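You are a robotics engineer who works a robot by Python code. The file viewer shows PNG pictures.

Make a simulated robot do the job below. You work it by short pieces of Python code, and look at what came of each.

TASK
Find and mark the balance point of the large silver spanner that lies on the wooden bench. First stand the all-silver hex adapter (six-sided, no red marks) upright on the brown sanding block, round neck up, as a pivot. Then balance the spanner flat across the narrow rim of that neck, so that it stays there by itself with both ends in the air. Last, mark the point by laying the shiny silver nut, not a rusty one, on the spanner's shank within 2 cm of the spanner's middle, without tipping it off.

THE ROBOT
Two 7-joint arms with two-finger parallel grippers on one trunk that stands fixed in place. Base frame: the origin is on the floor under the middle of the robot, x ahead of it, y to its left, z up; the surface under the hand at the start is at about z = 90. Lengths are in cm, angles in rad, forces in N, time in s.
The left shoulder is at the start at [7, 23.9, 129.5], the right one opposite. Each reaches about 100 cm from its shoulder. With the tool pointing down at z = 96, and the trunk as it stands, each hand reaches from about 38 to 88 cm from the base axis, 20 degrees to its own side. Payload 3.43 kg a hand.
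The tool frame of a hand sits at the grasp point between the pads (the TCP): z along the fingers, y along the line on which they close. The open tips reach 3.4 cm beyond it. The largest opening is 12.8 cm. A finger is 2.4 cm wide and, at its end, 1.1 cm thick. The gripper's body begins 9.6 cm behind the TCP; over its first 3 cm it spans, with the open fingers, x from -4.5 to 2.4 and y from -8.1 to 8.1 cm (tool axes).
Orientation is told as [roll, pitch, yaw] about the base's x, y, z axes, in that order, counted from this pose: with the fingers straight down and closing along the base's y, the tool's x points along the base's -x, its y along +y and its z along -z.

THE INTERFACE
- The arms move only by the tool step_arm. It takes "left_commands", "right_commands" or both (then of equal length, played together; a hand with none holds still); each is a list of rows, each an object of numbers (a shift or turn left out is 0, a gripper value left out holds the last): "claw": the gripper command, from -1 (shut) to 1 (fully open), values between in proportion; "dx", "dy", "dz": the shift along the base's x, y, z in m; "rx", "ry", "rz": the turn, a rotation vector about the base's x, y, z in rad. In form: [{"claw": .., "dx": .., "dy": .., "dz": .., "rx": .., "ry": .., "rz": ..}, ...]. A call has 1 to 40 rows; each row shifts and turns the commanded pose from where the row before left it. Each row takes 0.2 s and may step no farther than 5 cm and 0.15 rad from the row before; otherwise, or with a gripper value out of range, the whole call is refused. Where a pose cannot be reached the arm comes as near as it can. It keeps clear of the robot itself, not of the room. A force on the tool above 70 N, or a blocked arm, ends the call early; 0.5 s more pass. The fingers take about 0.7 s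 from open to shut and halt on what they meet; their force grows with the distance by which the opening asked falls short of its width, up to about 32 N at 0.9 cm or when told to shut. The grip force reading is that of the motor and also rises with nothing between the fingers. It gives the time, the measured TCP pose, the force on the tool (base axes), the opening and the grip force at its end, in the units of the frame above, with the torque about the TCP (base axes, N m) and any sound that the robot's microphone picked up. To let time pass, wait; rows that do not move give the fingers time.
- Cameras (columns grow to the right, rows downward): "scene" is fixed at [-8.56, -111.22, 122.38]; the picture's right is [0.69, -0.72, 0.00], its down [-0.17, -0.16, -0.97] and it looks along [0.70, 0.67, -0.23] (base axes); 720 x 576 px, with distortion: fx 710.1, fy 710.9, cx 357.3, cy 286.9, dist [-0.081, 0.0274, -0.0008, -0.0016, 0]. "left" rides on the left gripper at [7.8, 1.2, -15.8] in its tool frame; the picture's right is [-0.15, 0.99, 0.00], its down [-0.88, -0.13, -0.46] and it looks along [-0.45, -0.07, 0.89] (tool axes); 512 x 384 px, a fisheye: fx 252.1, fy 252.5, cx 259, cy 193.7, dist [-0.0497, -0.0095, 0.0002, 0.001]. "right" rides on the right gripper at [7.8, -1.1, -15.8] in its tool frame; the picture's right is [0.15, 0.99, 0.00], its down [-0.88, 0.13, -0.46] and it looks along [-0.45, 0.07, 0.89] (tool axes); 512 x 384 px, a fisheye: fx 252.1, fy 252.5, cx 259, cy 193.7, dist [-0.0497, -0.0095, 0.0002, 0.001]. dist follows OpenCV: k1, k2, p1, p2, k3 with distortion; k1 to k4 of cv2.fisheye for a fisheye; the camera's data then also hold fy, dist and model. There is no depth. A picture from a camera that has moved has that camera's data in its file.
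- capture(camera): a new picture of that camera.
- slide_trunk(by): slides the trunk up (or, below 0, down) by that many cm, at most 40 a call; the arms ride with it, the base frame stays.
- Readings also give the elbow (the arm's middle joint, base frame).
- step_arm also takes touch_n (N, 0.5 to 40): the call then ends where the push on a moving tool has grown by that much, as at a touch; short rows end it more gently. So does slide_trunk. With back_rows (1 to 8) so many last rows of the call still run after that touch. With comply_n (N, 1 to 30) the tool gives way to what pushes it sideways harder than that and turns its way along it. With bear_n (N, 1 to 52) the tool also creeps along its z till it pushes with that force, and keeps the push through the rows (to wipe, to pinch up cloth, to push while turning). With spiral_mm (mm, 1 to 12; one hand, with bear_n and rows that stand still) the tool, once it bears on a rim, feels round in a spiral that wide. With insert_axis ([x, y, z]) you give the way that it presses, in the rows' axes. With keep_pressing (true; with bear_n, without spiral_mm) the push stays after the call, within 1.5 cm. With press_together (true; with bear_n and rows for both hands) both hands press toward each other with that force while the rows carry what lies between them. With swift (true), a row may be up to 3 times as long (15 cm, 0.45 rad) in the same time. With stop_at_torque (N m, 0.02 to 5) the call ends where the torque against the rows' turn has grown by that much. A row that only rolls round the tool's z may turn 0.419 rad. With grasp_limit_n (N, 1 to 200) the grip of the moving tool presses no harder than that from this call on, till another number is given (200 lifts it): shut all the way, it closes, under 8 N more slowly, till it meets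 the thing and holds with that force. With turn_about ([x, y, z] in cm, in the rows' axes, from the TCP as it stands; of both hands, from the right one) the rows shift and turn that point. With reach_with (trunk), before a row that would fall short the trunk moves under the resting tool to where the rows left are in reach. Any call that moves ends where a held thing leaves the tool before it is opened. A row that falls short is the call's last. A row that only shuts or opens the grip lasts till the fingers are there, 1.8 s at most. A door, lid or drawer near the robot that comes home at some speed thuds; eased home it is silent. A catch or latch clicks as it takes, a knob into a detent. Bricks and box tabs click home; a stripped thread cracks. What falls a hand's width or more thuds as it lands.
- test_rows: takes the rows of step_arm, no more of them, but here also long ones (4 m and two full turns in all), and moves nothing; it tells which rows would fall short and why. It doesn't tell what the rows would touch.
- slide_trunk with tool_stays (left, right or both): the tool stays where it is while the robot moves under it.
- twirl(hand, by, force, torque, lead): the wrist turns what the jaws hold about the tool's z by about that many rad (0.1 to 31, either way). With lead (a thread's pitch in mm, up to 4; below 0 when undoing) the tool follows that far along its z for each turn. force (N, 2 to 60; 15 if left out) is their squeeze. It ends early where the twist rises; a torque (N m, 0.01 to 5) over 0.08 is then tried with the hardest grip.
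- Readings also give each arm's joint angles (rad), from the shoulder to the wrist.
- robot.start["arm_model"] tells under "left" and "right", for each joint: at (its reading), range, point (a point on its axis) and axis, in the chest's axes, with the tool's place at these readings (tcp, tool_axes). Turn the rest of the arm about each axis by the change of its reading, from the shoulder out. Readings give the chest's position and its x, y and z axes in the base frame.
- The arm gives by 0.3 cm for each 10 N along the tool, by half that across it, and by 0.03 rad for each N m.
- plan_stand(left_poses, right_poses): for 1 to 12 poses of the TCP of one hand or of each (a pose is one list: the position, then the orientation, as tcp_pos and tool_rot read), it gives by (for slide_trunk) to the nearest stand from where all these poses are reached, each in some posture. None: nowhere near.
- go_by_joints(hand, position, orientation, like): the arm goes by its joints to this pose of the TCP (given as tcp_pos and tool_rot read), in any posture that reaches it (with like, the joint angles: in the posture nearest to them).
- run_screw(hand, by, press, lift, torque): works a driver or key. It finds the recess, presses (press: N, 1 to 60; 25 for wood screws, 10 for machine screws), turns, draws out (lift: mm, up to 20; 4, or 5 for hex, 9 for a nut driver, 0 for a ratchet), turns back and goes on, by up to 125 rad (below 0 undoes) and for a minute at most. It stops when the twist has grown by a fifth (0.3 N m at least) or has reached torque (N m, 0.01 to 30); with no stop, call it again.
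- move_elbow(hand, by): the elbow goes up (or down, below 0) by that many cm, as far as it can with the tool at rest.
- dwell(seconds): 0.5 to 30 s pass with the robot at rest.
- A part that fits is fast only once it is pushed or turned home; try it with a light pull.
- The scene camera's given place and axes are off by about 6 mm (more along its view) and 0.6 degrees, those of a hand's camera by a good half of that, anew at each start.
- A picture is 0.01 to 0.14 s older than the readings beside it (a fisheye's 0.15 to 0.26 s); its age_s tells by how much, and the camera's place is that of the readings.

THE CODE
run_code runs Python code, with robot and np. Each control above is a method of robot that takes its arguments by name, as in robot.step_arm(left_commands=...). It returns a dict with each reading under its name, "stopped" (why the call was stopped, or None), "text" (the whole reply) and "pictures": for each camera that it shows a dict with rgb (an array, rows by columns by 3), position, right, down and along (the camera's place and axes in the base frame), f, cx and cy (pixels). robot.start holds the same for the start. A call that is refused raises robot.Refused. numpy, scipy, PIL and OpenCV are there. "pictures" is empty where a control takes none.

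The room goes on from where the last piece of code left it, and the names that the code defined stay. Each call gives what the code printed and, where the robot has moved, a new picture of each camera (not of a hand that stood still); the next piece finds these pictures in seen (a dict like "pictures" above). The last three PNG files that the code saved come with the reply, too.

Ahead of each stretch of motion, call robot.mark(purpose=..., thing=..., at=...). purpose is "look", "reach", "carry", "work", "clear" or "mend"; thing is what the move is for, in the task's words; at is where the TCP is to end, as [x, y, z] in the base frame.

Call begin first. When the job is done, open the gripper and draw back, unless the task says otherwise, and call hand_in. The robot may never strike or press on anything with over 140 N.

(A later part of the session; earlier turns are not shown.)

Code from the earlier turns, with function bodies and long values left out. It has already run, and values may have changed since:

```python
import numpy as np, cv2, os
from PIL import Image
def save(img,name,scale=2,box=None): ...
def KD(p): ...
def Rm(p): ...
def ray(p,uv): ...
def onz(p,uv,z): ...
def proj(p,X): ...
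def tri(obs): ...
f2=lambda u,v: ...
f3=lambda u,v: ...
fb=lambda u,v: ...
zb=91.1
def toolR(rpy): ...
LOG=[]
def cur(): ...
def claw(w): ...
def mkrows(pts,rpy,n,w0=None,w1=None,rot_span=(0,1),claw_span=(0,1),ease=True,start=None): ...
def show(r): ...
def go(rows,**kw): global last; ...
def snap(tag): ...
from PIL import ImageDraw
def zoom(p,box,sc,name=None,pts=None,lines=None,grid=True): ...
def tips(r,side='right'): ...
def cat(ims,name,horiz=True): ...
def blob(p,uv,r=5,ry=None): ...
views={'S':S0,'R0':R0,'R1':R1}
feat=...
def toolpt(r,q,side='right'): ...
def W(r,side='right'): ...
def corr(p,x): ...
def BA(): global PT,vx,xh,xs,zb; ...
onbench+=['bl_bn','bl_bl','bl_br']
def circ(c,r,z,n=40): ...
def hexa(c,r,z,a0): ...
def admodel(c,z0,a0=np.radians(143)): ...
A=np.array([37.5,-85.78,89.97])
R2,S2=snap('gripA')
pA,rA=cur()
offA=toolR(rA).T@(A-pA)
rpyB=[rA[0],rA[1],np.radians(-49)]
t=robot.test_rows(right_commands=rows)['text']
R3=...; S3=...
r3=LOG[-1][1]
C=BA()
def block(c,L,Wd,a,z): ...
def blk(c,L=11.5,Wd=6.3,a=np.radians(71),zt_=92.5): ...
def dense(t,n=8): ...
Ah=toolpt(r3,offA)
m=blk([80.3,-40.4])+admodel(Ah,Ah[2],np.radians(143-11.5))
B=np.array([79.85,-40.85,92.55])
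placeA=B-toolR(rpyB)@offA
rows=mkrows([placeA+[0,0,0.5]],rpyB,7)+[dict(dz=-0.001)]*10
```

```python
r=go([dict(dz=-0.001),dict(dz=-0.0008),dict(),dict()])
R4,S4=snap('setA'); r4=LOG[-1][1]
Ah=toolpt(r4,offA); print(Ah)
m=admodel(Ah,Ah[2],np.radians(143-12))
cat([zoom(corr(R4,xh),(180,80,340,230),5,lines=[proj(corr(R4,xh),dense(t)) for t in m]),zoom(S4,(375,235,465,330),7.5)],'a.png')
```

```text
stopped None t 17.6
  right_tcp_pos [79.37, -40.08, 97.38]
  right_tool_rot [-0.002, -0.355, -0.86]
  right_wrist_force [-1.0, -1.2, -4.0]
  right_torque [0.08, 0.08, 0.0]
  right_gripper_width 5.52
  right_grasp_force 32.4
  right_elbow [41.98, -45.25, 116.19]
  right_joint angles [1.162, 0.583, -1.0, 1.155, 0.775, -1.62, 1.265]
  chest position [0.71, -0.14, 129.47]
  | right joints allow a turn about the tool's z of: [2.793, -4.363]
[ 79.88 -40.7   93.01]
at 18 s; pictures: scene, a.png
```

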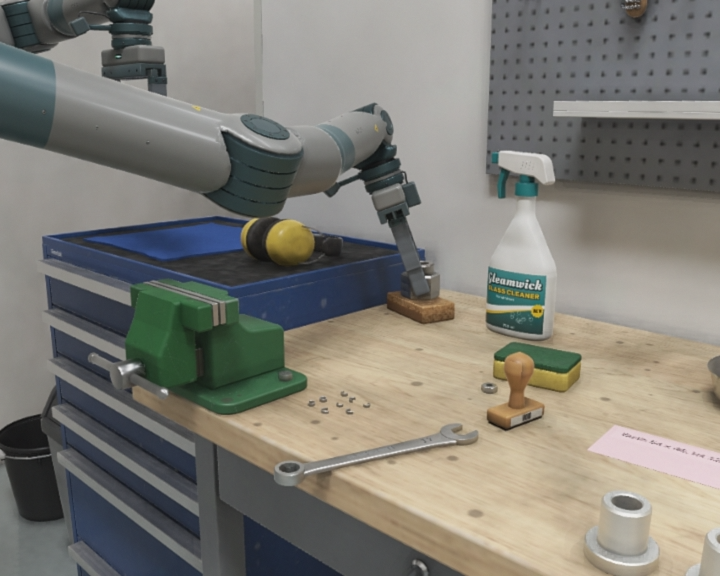

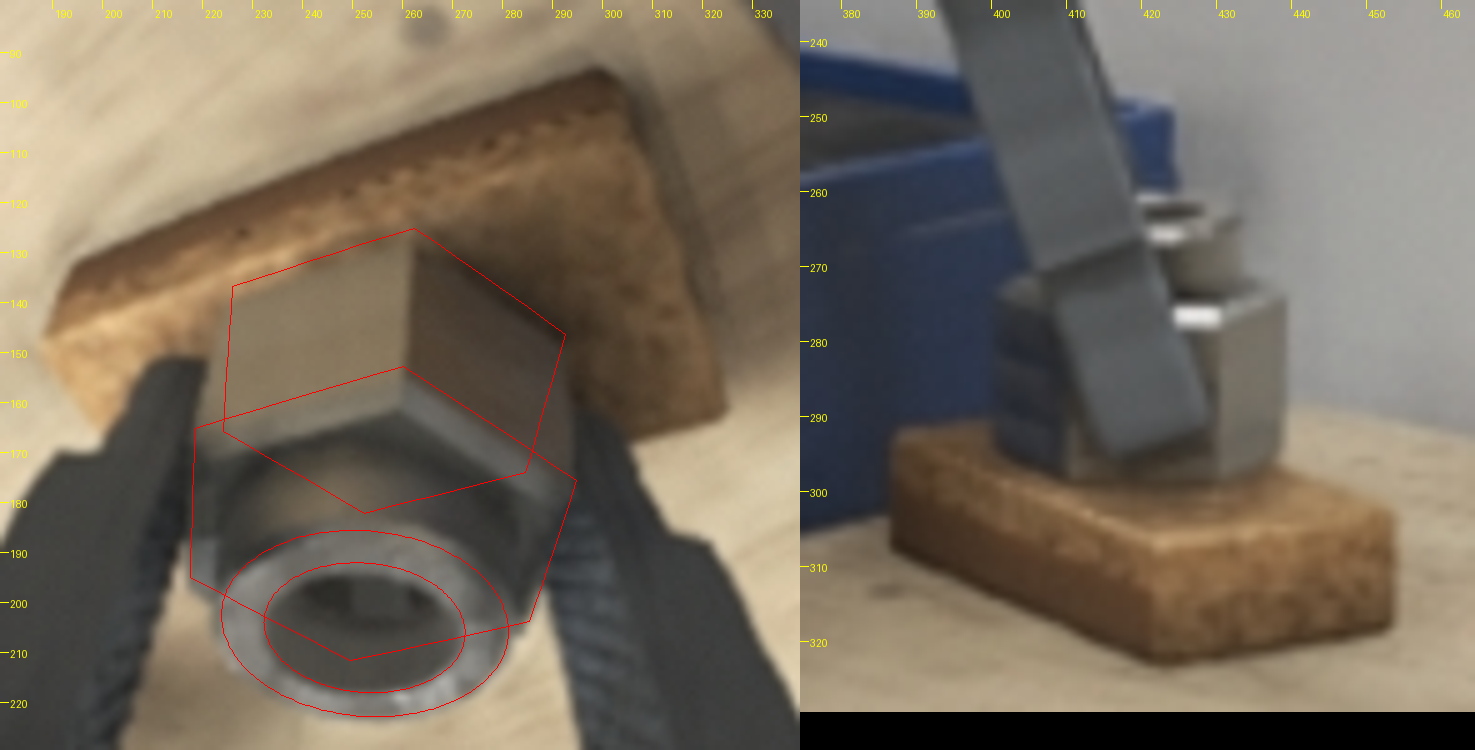

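```python
p,rr=cur(); ztB=toolR(rr)[:,2]
back=p-ztB*7.5+np.array([-1,0,0.5])
robot.mark(purpose='clear',thing='all-silver hex adapter',at=[float(v) for v in back])
rows=[dict(claw=claw(7.4)),dict(claw=claw(7.4))]+mkrows([p-ztB*4,back],None,6)
r=go(rows)
R5,S5=snap('clearA'); r5=LOG[-1][1]
cat([zoom(R5,(180,60,340,210),5),zoom(S5,(375,235,465,330),7.5)],'a.png')
```

```text
stopped None t 20.5
  right_tcp_pos [76.6, -38.16, 104.73]
  right_tool_rot [-0.002, -0.354, -0.86]
  right_wrist_force [0.1, 0.0, 0.1]
  right_torque [-0.01, -0.01, -0.02]
  right_gripper_width 7.42
  right_grasp_force 0.0
  right_elbow [41.72, -46.67, 118.47]
  right_joint angles [1.211, 0.621, -0.955, 1.339, 0.813, -1.803, 1.33]
  chest position [0.66, -0.1, 129.47]
  | right joints allow a turn about the tool's z of: [2.094, -4.538]
at 20 s; pictures: scene, right, a.png
```

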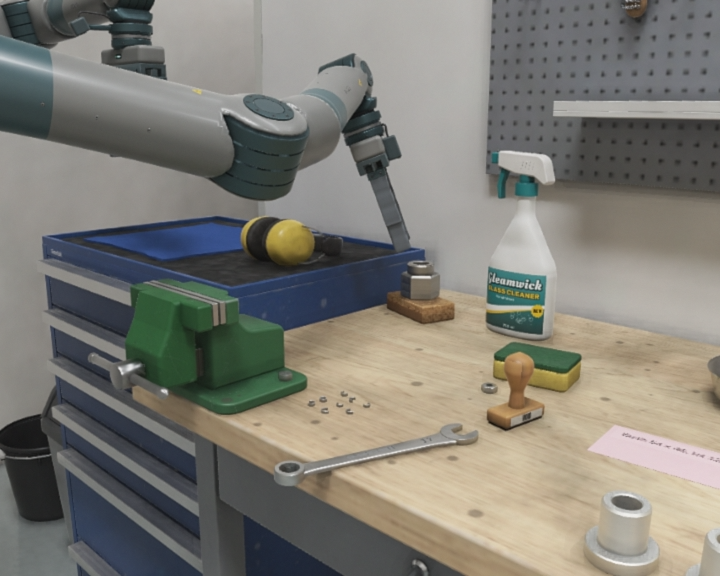

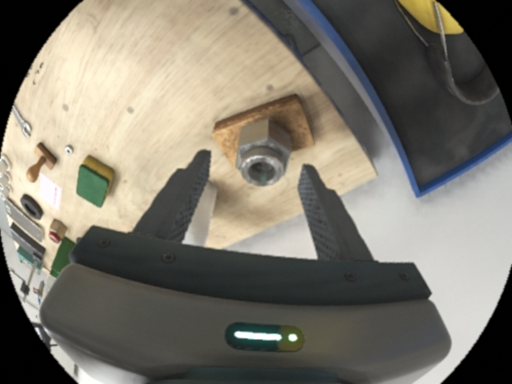

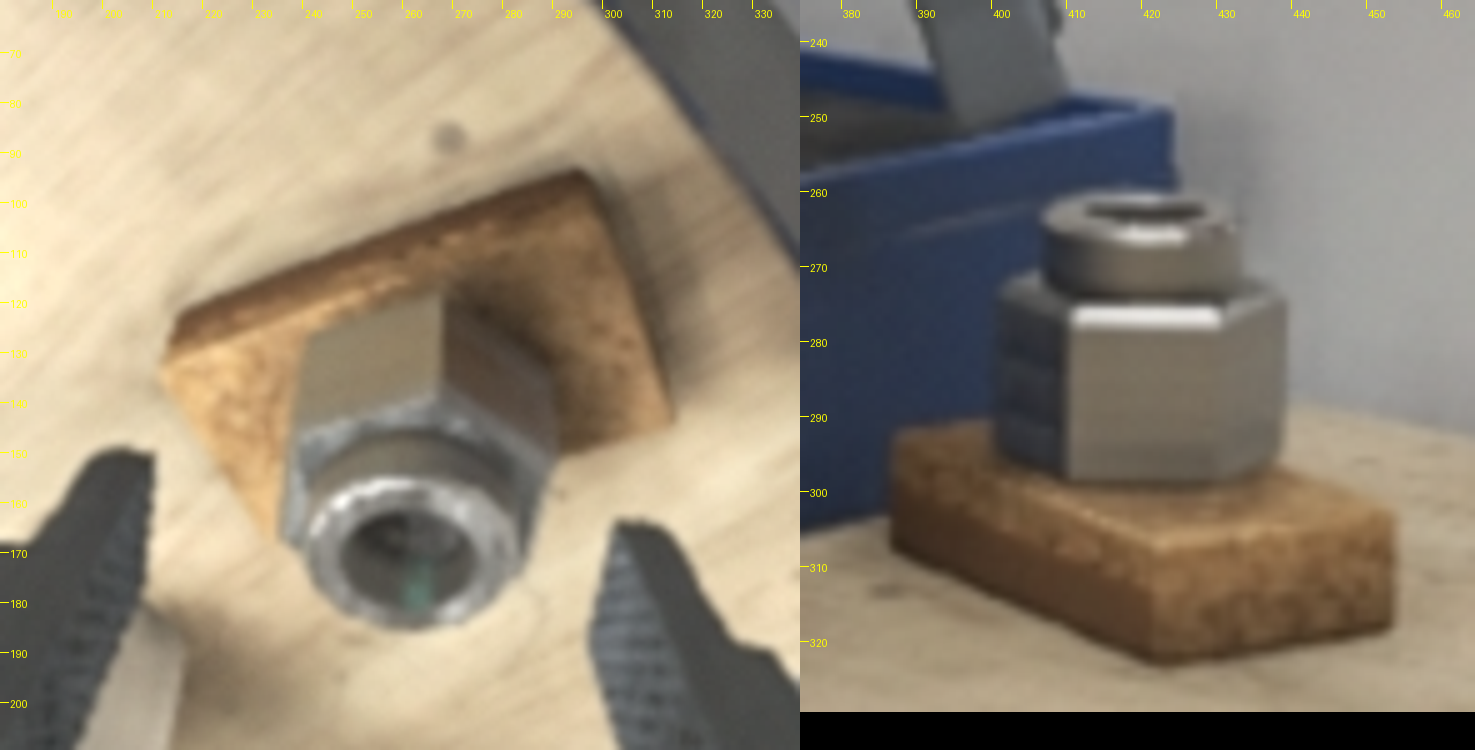

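```python
views['R5']=R5; views['R2']=R2; r2=LOG[2][1]
feat['k9']['R5']=blob(R5,(269.3,87),6); feat['k8']['R5']=blob(R5,(131,110),5); feat['k1']['R5']=blob(R5,(66,108),4)
feat['k4']['R2']=blob(R2,(384,157),8); feat['k7']['R2']=blob(R2,(411,103),5); feat['k6']['R2']=blob(R2,(466,81),4)
feat['neck']={'S':(420.3,262.7),'R5':(261.6,170.3)}
C=BA()
def hc(p): return corr(p,xh)
cat([zoom(C['R2'],(380,0,470,210),6),zoom(C['R1'],(335,0,400,170),7.4),zoom(C['R0'],(115,70,185,185),11)],'a.png')
zoom(C['S'],(265,410,490,495),7,'b.png')
```

```text
scene [0.22 1.06 0.15] [-0.07  0.04 -0.09] hand [ 0.13  0.09 -0.06] [-0.19  0.51 -0.28] zb 89.91 +- 0.08
k1 [ 55.04 -60.47  89.91] {'S': [0.0, -0.1], 'R0': [0.0, -0.1], 'R1': [-0.1, -0.1], 'R3': [-0.0, -0.1], 'R5': [0.1, 0.1]}
k2 [ 38.81 -59.85  89.92] {'S': [0.1, 0.1], 'R0': [0.2, 0.1], 'R1': [0.0, -0.1]}
k3 [ 34.07 -55.98  89.92] {'S': [0.1, 0.3], 'R0': [0.1, 0.2], 'R1': [0.1, -0.2]}
k4 [ 42.22 -75.34  89.91] {'S': [-0.0, -0.0], 'R0': [-0.1, -0.2], 'R1': [0.0, 0.1], 'R2': [0.1, 0.0]}
k5 [ 35.64 -82.58  89.91] {'S': [0.1, -0.0], 'R0': [-0.0, -0.3], 'R1': [0.1, 0.0]}
k6 [ 37.49 -64.17  89.91] {'S': [0.2, 0.0], 'R0': [0.0, 0.1], 'R1': [0.1, 0.0], 'R2': [0.0, -0.2]}
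k7 [ 37.72 -71.55  89.91] {'S': [-0.1, -0.6], 'R1': [-1.6, 0.1], 'R2': [0.1, -0.0]}
k8 [ 65.5  -52.31  89.91] {'S': [-0.1, -0.1], 'R1': [-0.0, -0.1], 'R3': [-0.0, -0.0], 'R5': [0.0, 0.3]}
adtop [ 37.51 -85.81  95.4 ] {'S': [-0.3, 0.2], 'R0': [-0.3, 0.2], 'R1': [-0.0, 0.3]}
nut [ 59.03 -68.21  90.59] {'S': [-0.4, 0.6], 'R0': [-0.1, 0.0], 'R1': [0.2, 0.5], 'R3': [-0.0, 0.4]}
k9 [ 76.22 -36.74  89.92] {'S': [0.3, 0.1], 'R3': [0.1, -0.0], 'R1': [-0.1, 0.5], 'R5': [-0.0, -0.6]}
neck [ 79.85 -40.62  98.33] {'S': [-0.9, 0.7], 'R5': [-0.0, 0.6]}
[[-0.1, -0.4], [-0.2, -0.2], [0.0, -0.1], [0.4, -0.1], [-1.0, -0.6], [-0.2, 0.7], [1.2, 0.3], [1.1, 0.8], [-1.0, -0.3], [-1.7, 0.0]]
at 20 s; pictures: a.png, b.png
```

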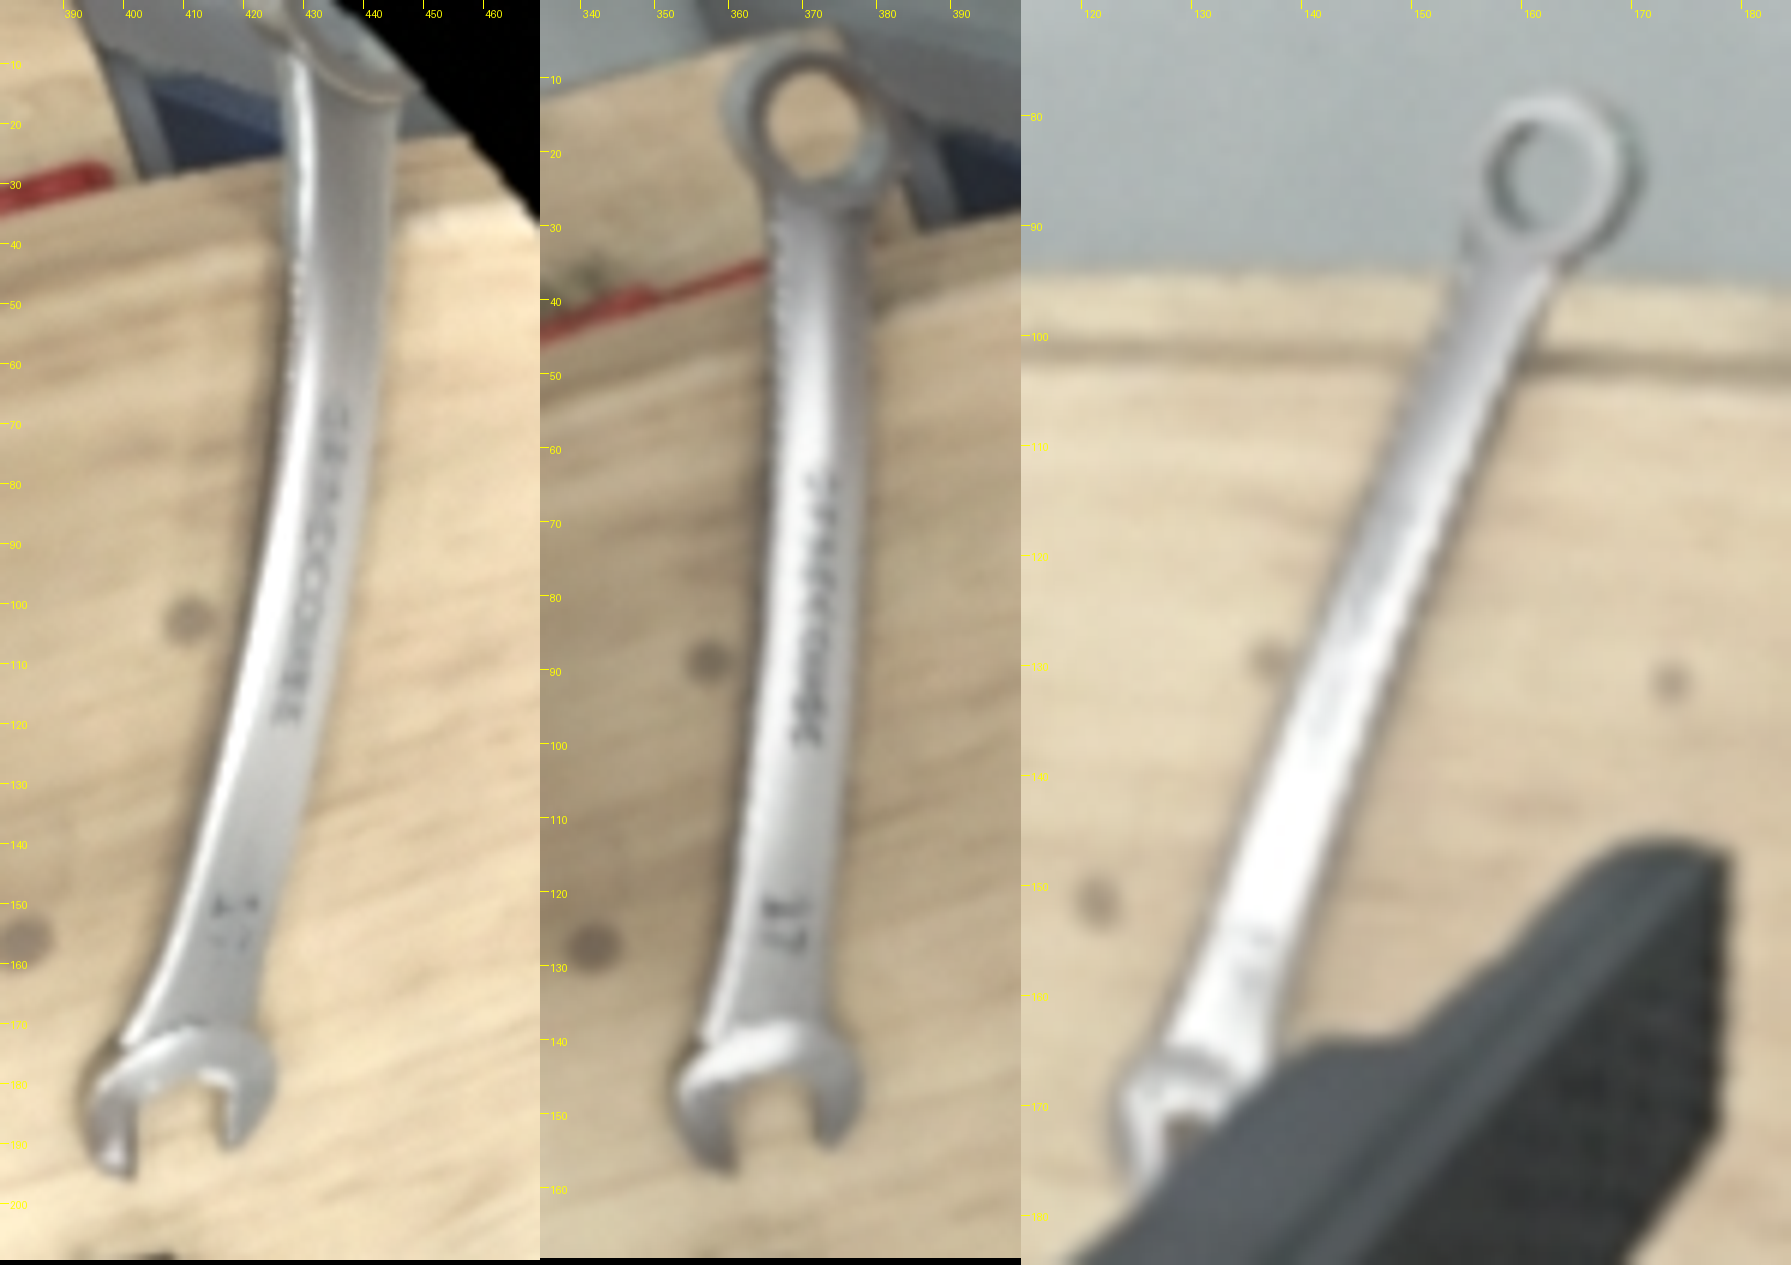

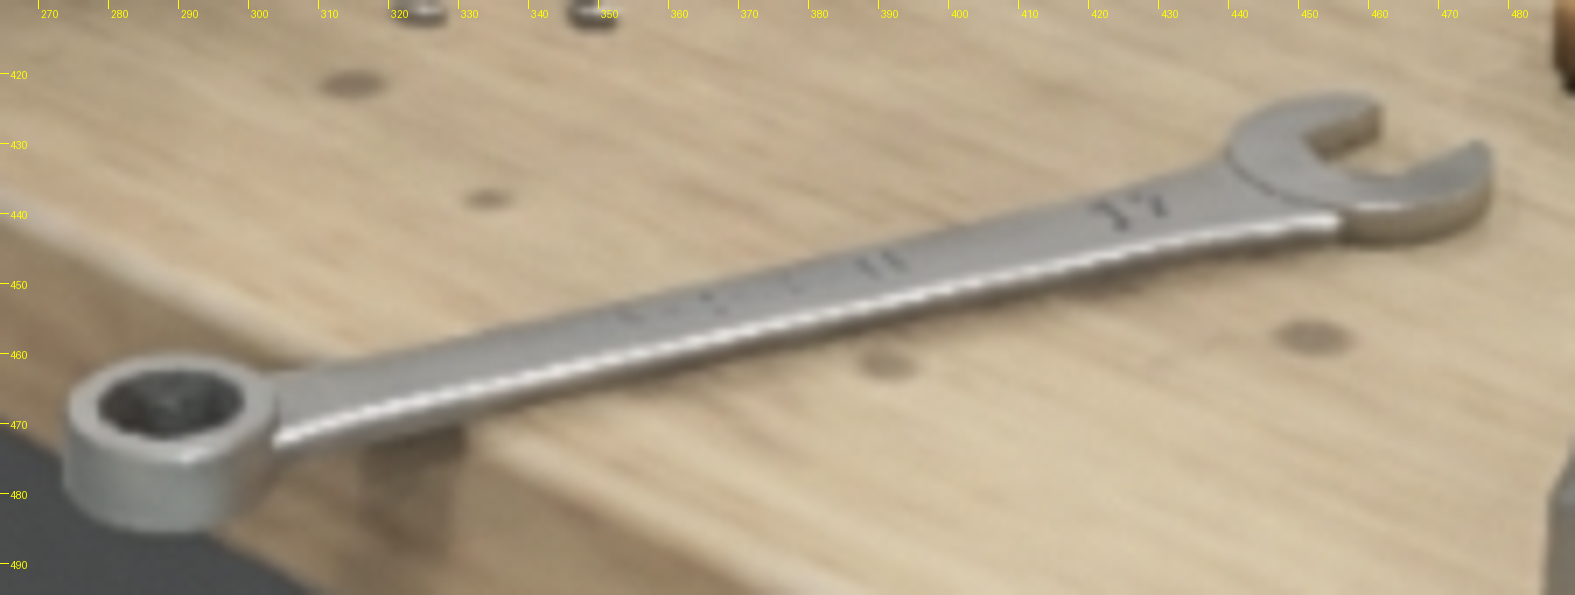

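```python
ring=tri([(C['S'],(289,467)),(C['R1'],(372,17)),(C['R0'],(162.3,85))]);print('ring',ring)
j1=tri([(C['S'],(461,424.3)),(C['R1'],(373.5,154)),(C['R2'],(418.5,190.5))]);print(j1)
j2=tri([(C['S'],(476,430)),(C['R1'],(360.5,157.5)),(C['R2'],(401,195.5))]);print(j2)
n1=tri([(C['S'],(423.3,440)),(C['R1'],(367.8,122.3)),(C['R2'],(418.5,150.2))]);print('digit 1',n1)
def ortho(p,o,e,z,L=(-3,23),Wd=3.5,ppc=55):
    n=np.array([-e[1],e[0]])
    s=np.arange(L[0],L[1],1/ppc);t=np.arange(Wd,-Wd,-1/ppc)
    Sg,Tg=np.meshgrid(s,t)
    X=np.c_[o[0]+Sg.ravel()*e[0]+Tg.ravel()*n[0],o[1]+Sg.ravel()*e[1]+Tg.ravel()*n[1],np.full(Sg.size,z)]
    uv=proj(p,X).astype(np.float32)
    im=Image.fromarray(cv2.remap(p['rgb'],uv[:,0].reshape(Sg.shape),uv[:,1].reshape(Sg.shape),cv2.INTER_CUBIC))
    d=ImageDraw.Draw(im)
    for k in range(int(np.ceil(L[0])),int(L[1])+1):
        x=(k-L[0])*ppc; d.line([(x,0),(x,10)],fill=(255,0,0)); d.text((x+2,10),str(k),fill=(255,0,0)); d.line([(x,Wd*ppc-2),(x,Wd*ppc+2)],fill=(255,0,0))
    for k in range(-int(Wd),int(Wd)+1):
        y=(Wd-k)*ppc; d.line([(0,y),(10,y)],fill=(255,0,0)); d.text((12,y-4),str(k),fill=(255,0,0))
    return im
o=ring[0][:2]; e=n1[0][:2]-o; e/=np.linalg.norm(e); print(np.degrees(np.arctan2(e[1],e[0])))
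cat([ortho(C[v],o,e,90.45,Wd=2.8) for v in ('R0','R1','R2','S')],'a.png',False)
```

```text
ring (array([ 29.16, -66.84,  90.7 ]), [0.08, 0.12, 0.11])
(array([ 48.04, -72.08,  90.45]), [0.06, 0.07, 0.1])
(array([ 47.77, -74.19,  90.55]), [0.02, 0.05, 0.03])
digit 1 (array([ 42.32, -71.77,  90.56]), [0.03, 0.02, 0.03])
-20.57142515521092
at 20 s; pictures: a.png
```

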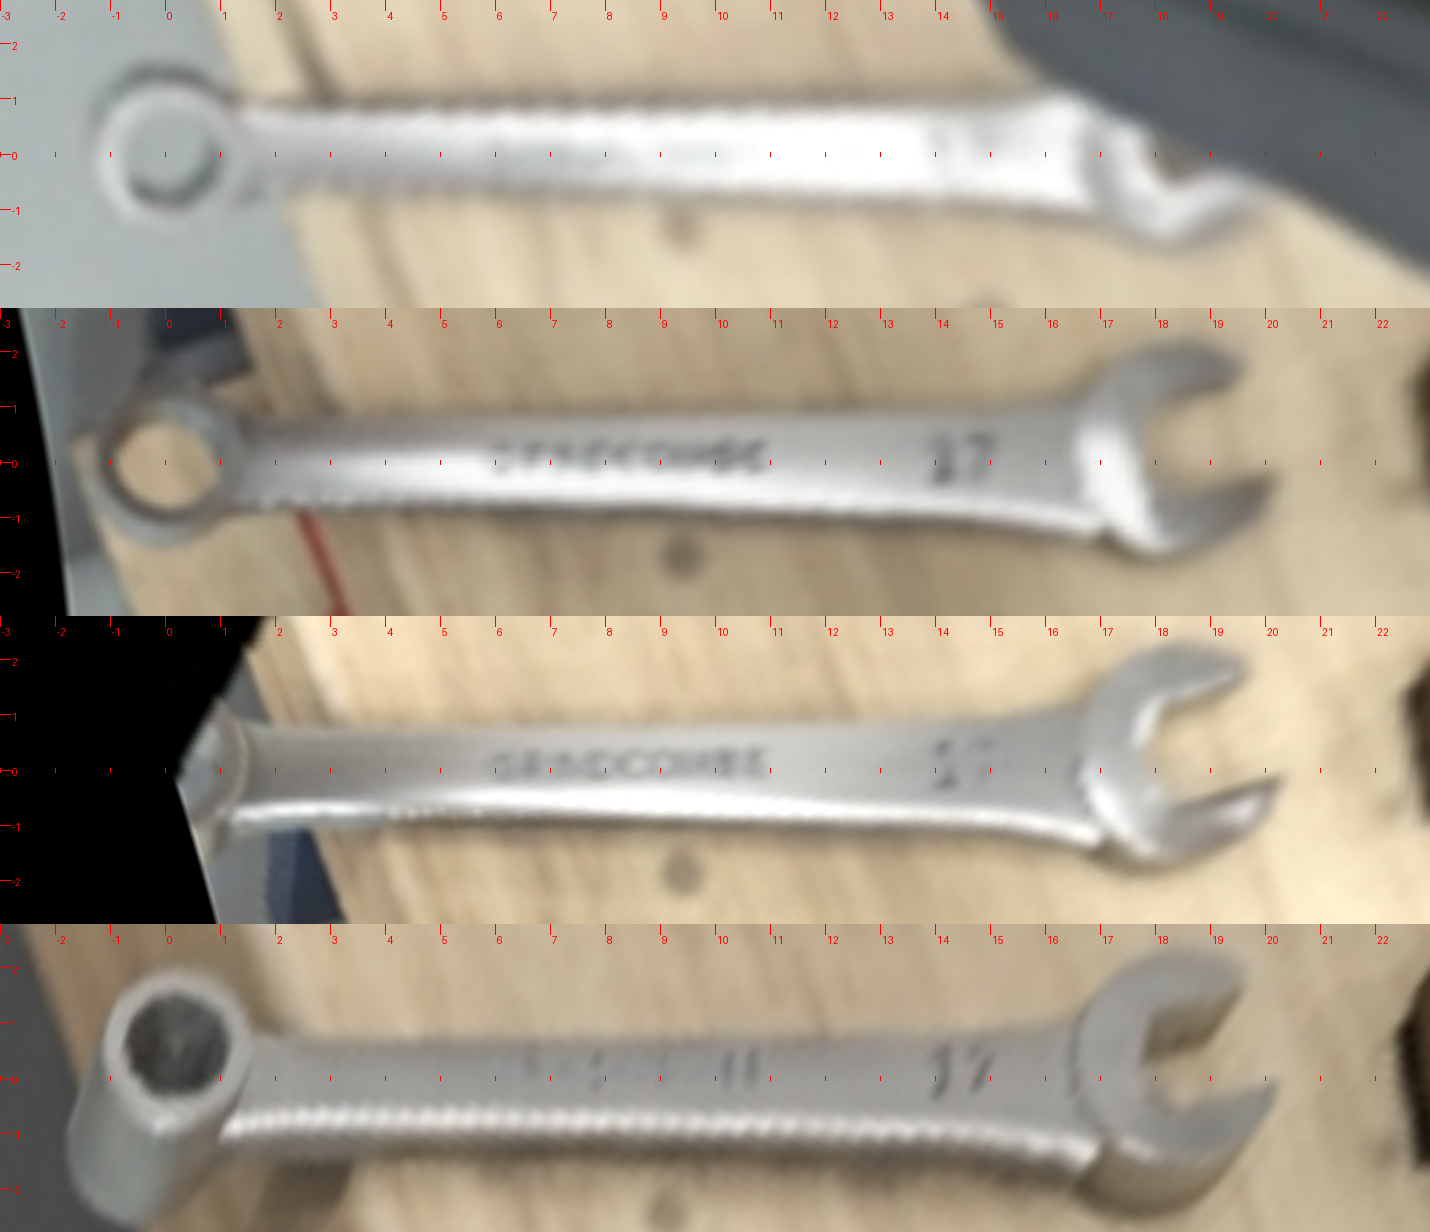

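```python
N=np.array([79.85,-40.65,98.33])
tiltS=np.radians(8); yawS=np.arctan2(e[1],e[0]); rpyS=[0,-tiltS,yawS]; ztS=toolR(rpyS)[:,2]
nrm=np.array([-e[1],e[0]])
tipS=np.r_[o+10.2*e+0.03*nrm,zb+1.2*np.sin(tiltS)]
graspS=tipS-3.4*ztS; print(graspS)
for yaw in (-20.6,-25,-30):
    q=[0,-tiltS,np.radians(yaw)]; T=N+[0,0,0.17]-3.4*toolR(q)[:,2]
    print(yaw,T,robot.plan_stand(right_poses=[list(T)+q,list(T+[0,0,4])+q,list(T+[0.5,0,0.5])+q])['by'])
preS=graspS+[0,0,5.5]
rows=mkrows([[70,-42,107.5],[57,-55,108],[43,-67,104],preS],rpyS,22,7.4,4.0,rot_span=(0.1,0.85),claw_span=(0.2,0.9))
t=robot.test_rows(right_commands=rows)['text']; print(t)
if 'every row' in t:
    robot.mark(purpose='reach',thing='large silver spanner',at=[float(v) for v in graspS])
    r=go(rows+[dict()]*5)
    R6,S6=snap('preS'); r6=LOG[-1][1]
    save(R6['rgb'],'r.png',3)
    cat([ortho(hc(R6),o,e,90.45,Wd=4)],'a.png',False)
```

```text
[ 38.28 -70.23  93.45]
-20.6 [ 79.41 -40.48 101.87] 0.0
-25 [ 79.42 -40.45 101.87] 0.0
-30 [ 79.44 -40.41 101.87] 0.0
every row is in reach
stopped None t 26.0
  right_tcp_pos [38.3, -70.28, 99.09]
  right_tool_rot [0.002, -0.14, -0.357]
  right_wrist_force [0.2, -0.8, 0.2]
  right_torque [-0.03, 0.0, -0.01]
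  right_gripper_width 4.02
  right_grasp_force 0.1
  right_elbow [3.33, -66.66, 135.0]
  right_joint angles [0.764, 1.794, -1.133, 1.796, 1.597, -1.059, 0.407]
  chest position [0.32, -0.25, 129.2]
  | right joints allow a turn about the tool's z of: [2.443, -3.316]
at 26 s; pictures: scene, right, r.png, a.png
```

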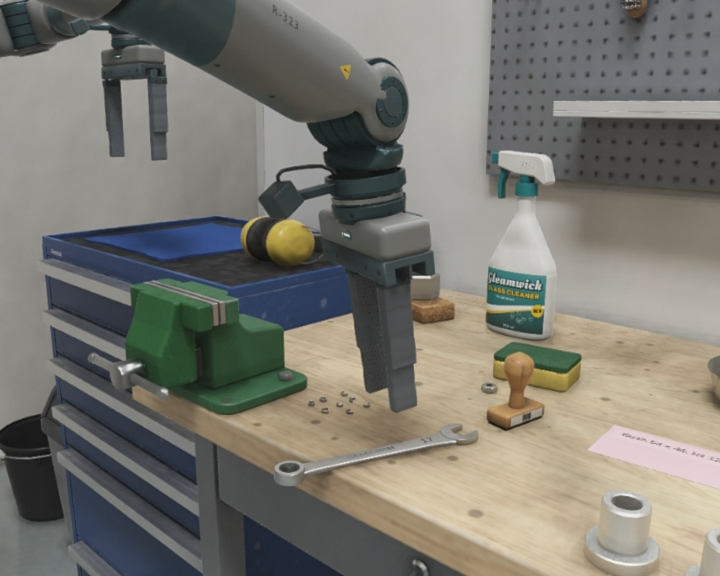

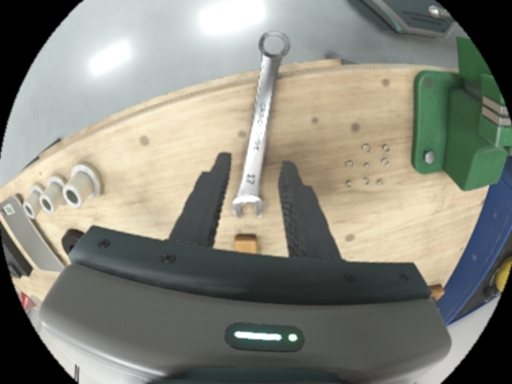

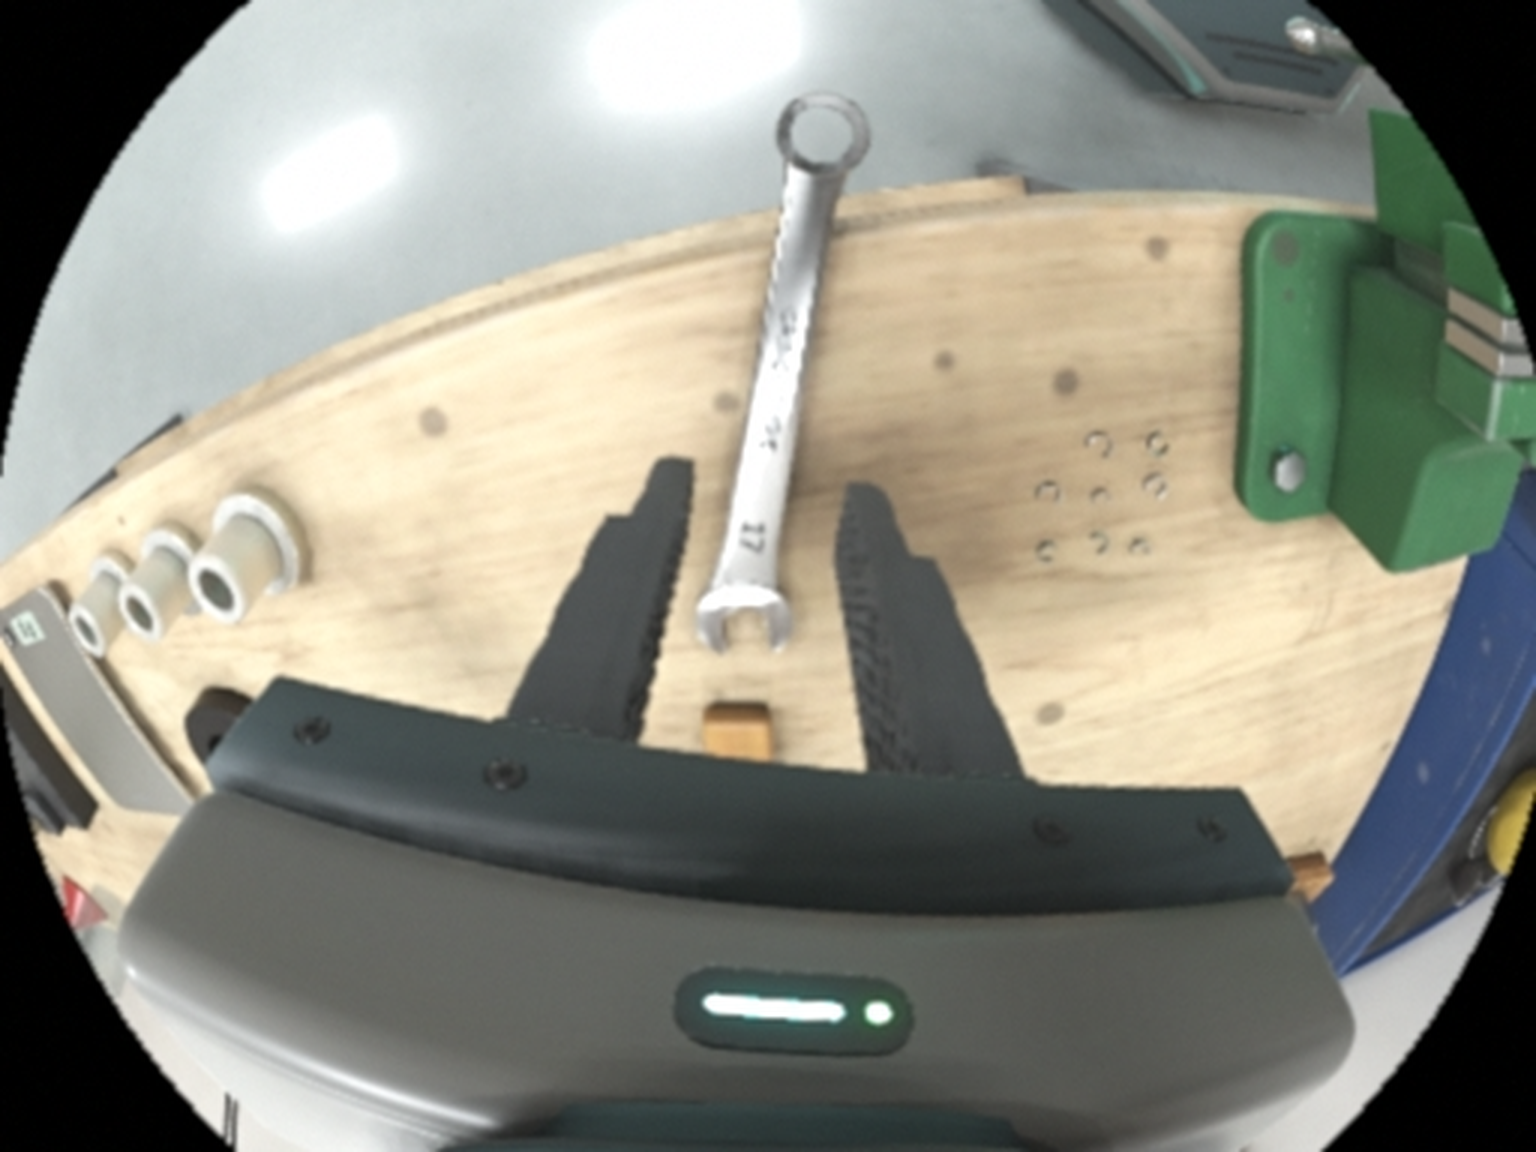

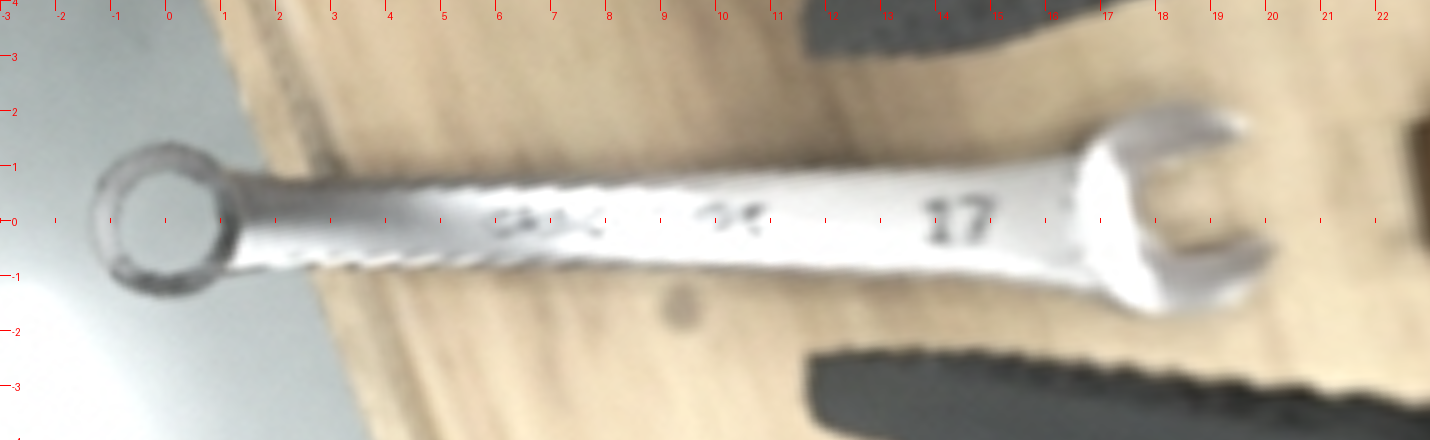

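```python
base=robot.dwell(seconds=1.5); print(base['right_wrist_force'],base['right_torque'])
robot.mark(purpose='reach',thing='large silver spanner',at=[float(v) for v in graspS])
rows=mkrows([graspS+[0,0,0.45]],rpyS,8,4.0,3.0)+[dict(dz=-0.0008)]*10
r=go(rows,touch_n=2.0)
print(graspS)
R7,S7=snap('touchS'); r7=LOG[-1][1]
cat([zoom(R7,(200,90,320,240),5),zoom(S7,(340,400,440,490),8)],'a.png')
```

```text
[0.2, 0.1, -0.4] [-0.04, 0.03, -0.01]
stopped stopped in row 15 (right hand): the force on the tool changed by as much as was asked; the commanded pose now lies on the row's line, as far along as the tool got t 31.7
  right_tcp_pos [38.41, -70.15, 93.46]
  right_tool_rot [0.002, -0.136, -0.354]
  right_wrist_force [-1.3, 1.3, 0.6]
  right_torque [0.02, 0.06, -0.03]
  right_gripper_width 3.01
  right_grasp_force 0.1
  right_elbow [5.39, -66.69, 133.06]
  right_joint angles [0.71, 1.737, -1.203, 1.759, 1.546, -0.944, 0.429]
  chest position [0.31, -0.22, 129.2]
  | right joints allow a turn about the tool's z of: [2.443, -3.316] | stopped in row 15 (right hand): the force on the tool changed by as much as was asked; the commanded pose now lies on the row's line, as far along as the tool got
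[ 38.28 -70.23  93.45]
at 32 s; pictures: scene, right, a.png
```

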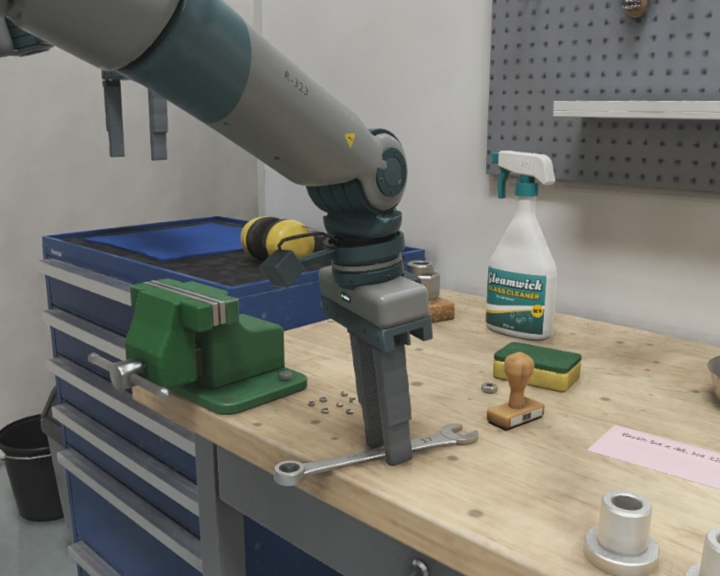

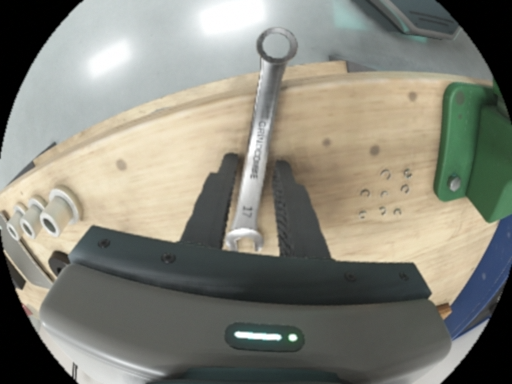

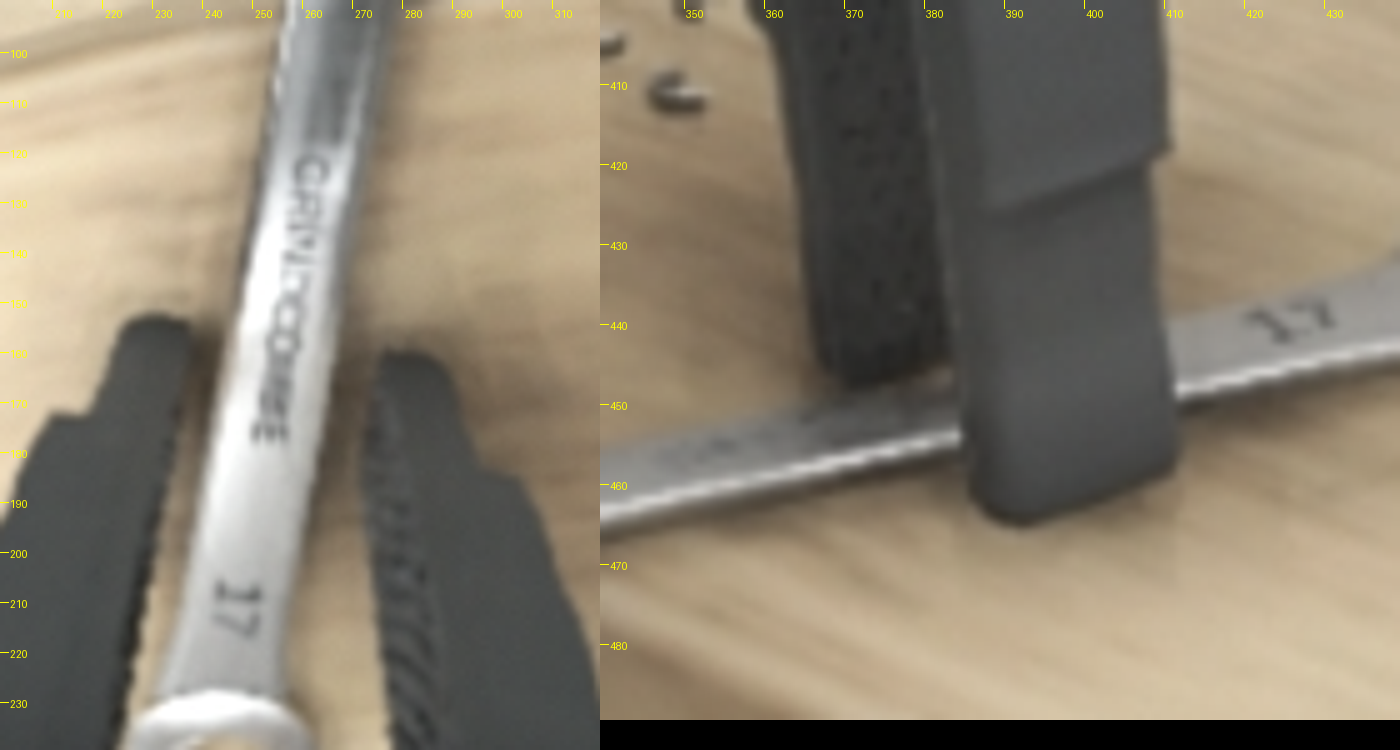

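```python
r=go([dict(claw=claw(2.2),dz=0.0003),dict(claw=-1.0)])
R8,S8=snap('gripS'); r8=LOG[-1][1]
cat([zoom(R8,(200,90,320,240),5),zoom(S8,(340,400,440,490),8)],'a.png')
cat([ortho(hc(R8),o,e,90.45,Wd=4)],'b.png',False)
```

```text
stopped None t 32.8
  right_tcp_pos [38.24, -70.15, 93.63]
  right_tool_rot [-0.002, -0.143, -0.358]
  right_wrist_force [-0.6, 0.1, -0.6]
  right_torque [-0.04, -0.05, -0.01]
  right_gripper_width 1.7
  right_grasp_force 32.4
  right_elbow [5.2, -66.69, 133.36]
  right_joint angles [0.709, 1.74, -1.203, 1.766, 1.538, -0.939, 0.436]
  chest position [0.33, -0.25, 129.2]
  | right joints allow a turn about the tool's z of: [2.443, -3.316]
at 33 s; pictures: scene, right, a.png, b.png
```

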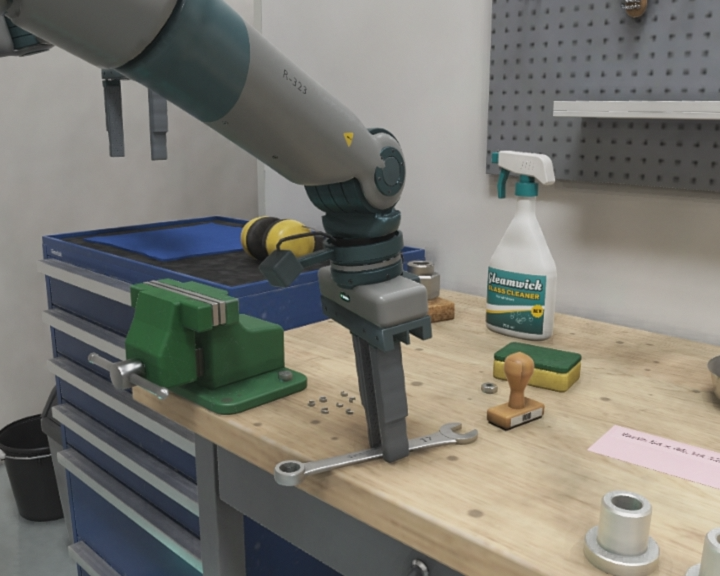

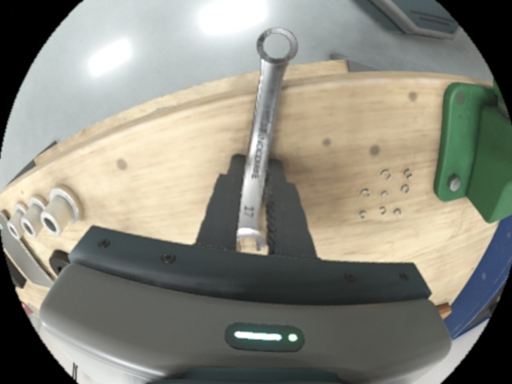

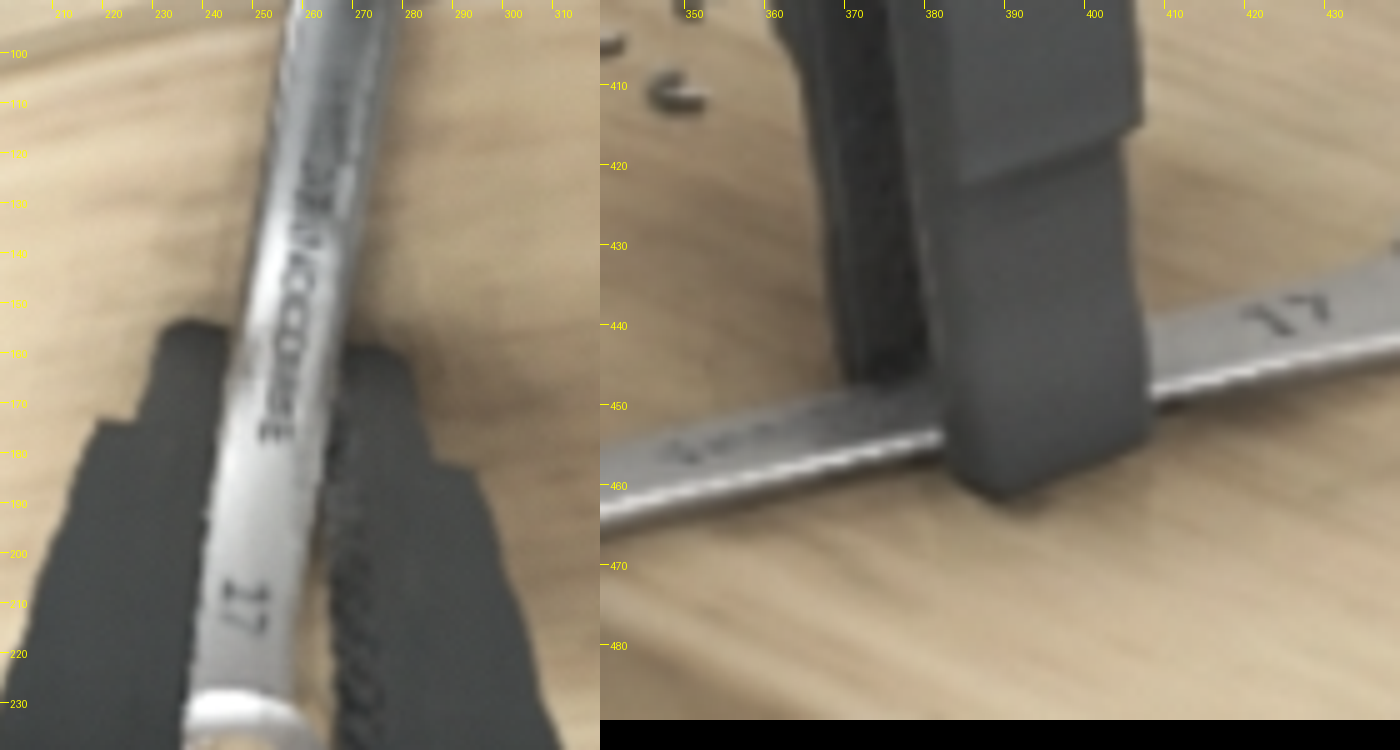

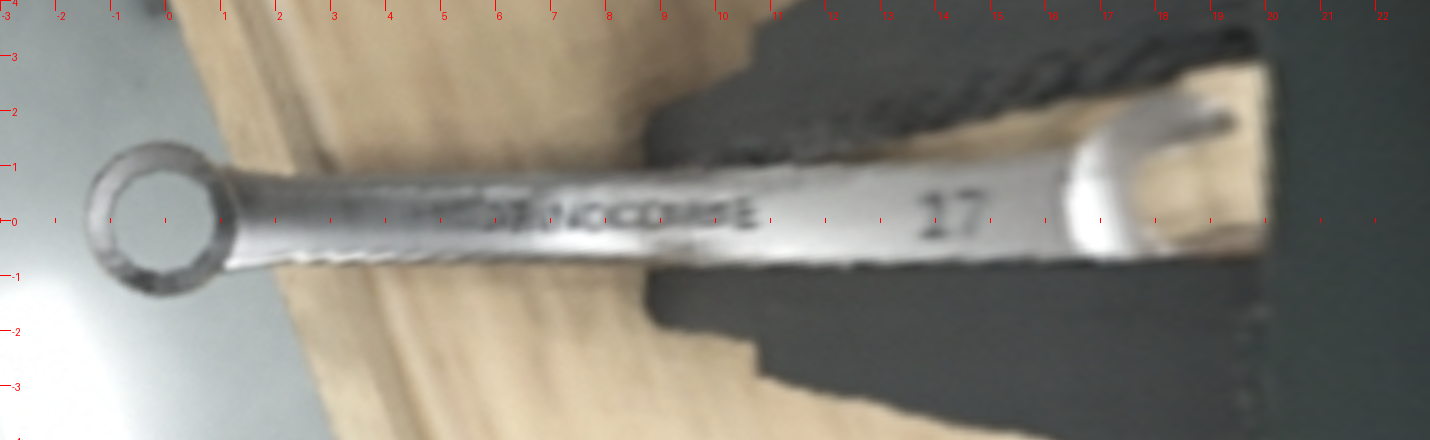

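```python
pS,rS=cur()
rpyP=[0,-tiltS,np.radians(-25)]
placeS=N+[0,0,0.17]-3.4*toolR(rpyP)[:,2]
robot.mark(purpose='carry',thing='large silver spanner onto the neck of the hex adapter',at=[float(v) for v in placeS])
r=go(mkrows([pS+[0.3,0,4.5]],None,6)+[dict()]*5)
R9,S9=snap('liftS'); r9=LOG[-1][1]
cat([zoom(R8,(220,20,320,255),4),zoom(R9,(220,20,320,255),4)],'a.png')
zoom(S9,(260,360,500,500),6,'b.png')
```

```text
stopped None t 35.1
  right_tcp_pos [38.75, -70.12, 98.02]
  right_tool_rot [-0.002, -0.141, -0.358]
  right_wrist_force [0.2, -0.4, -0.8]
  right_torque [-0.03, 0.01, 0.0]
  right_gripper_width 1.7
  right_grasp_force 31.9
  right_elbow [3.97, -66.82, 134.46]
  right_joint angles [0.738, 1.778, -1.129, 1.791, 1.58, -1.035, 0.419]
  chest position [0.33, -0.26, 129.2]
  | right joints allow a turn about the tool's z of: [2.443, -3.316]
at 35 s; pictures: scene, right, a.png, b.png
```

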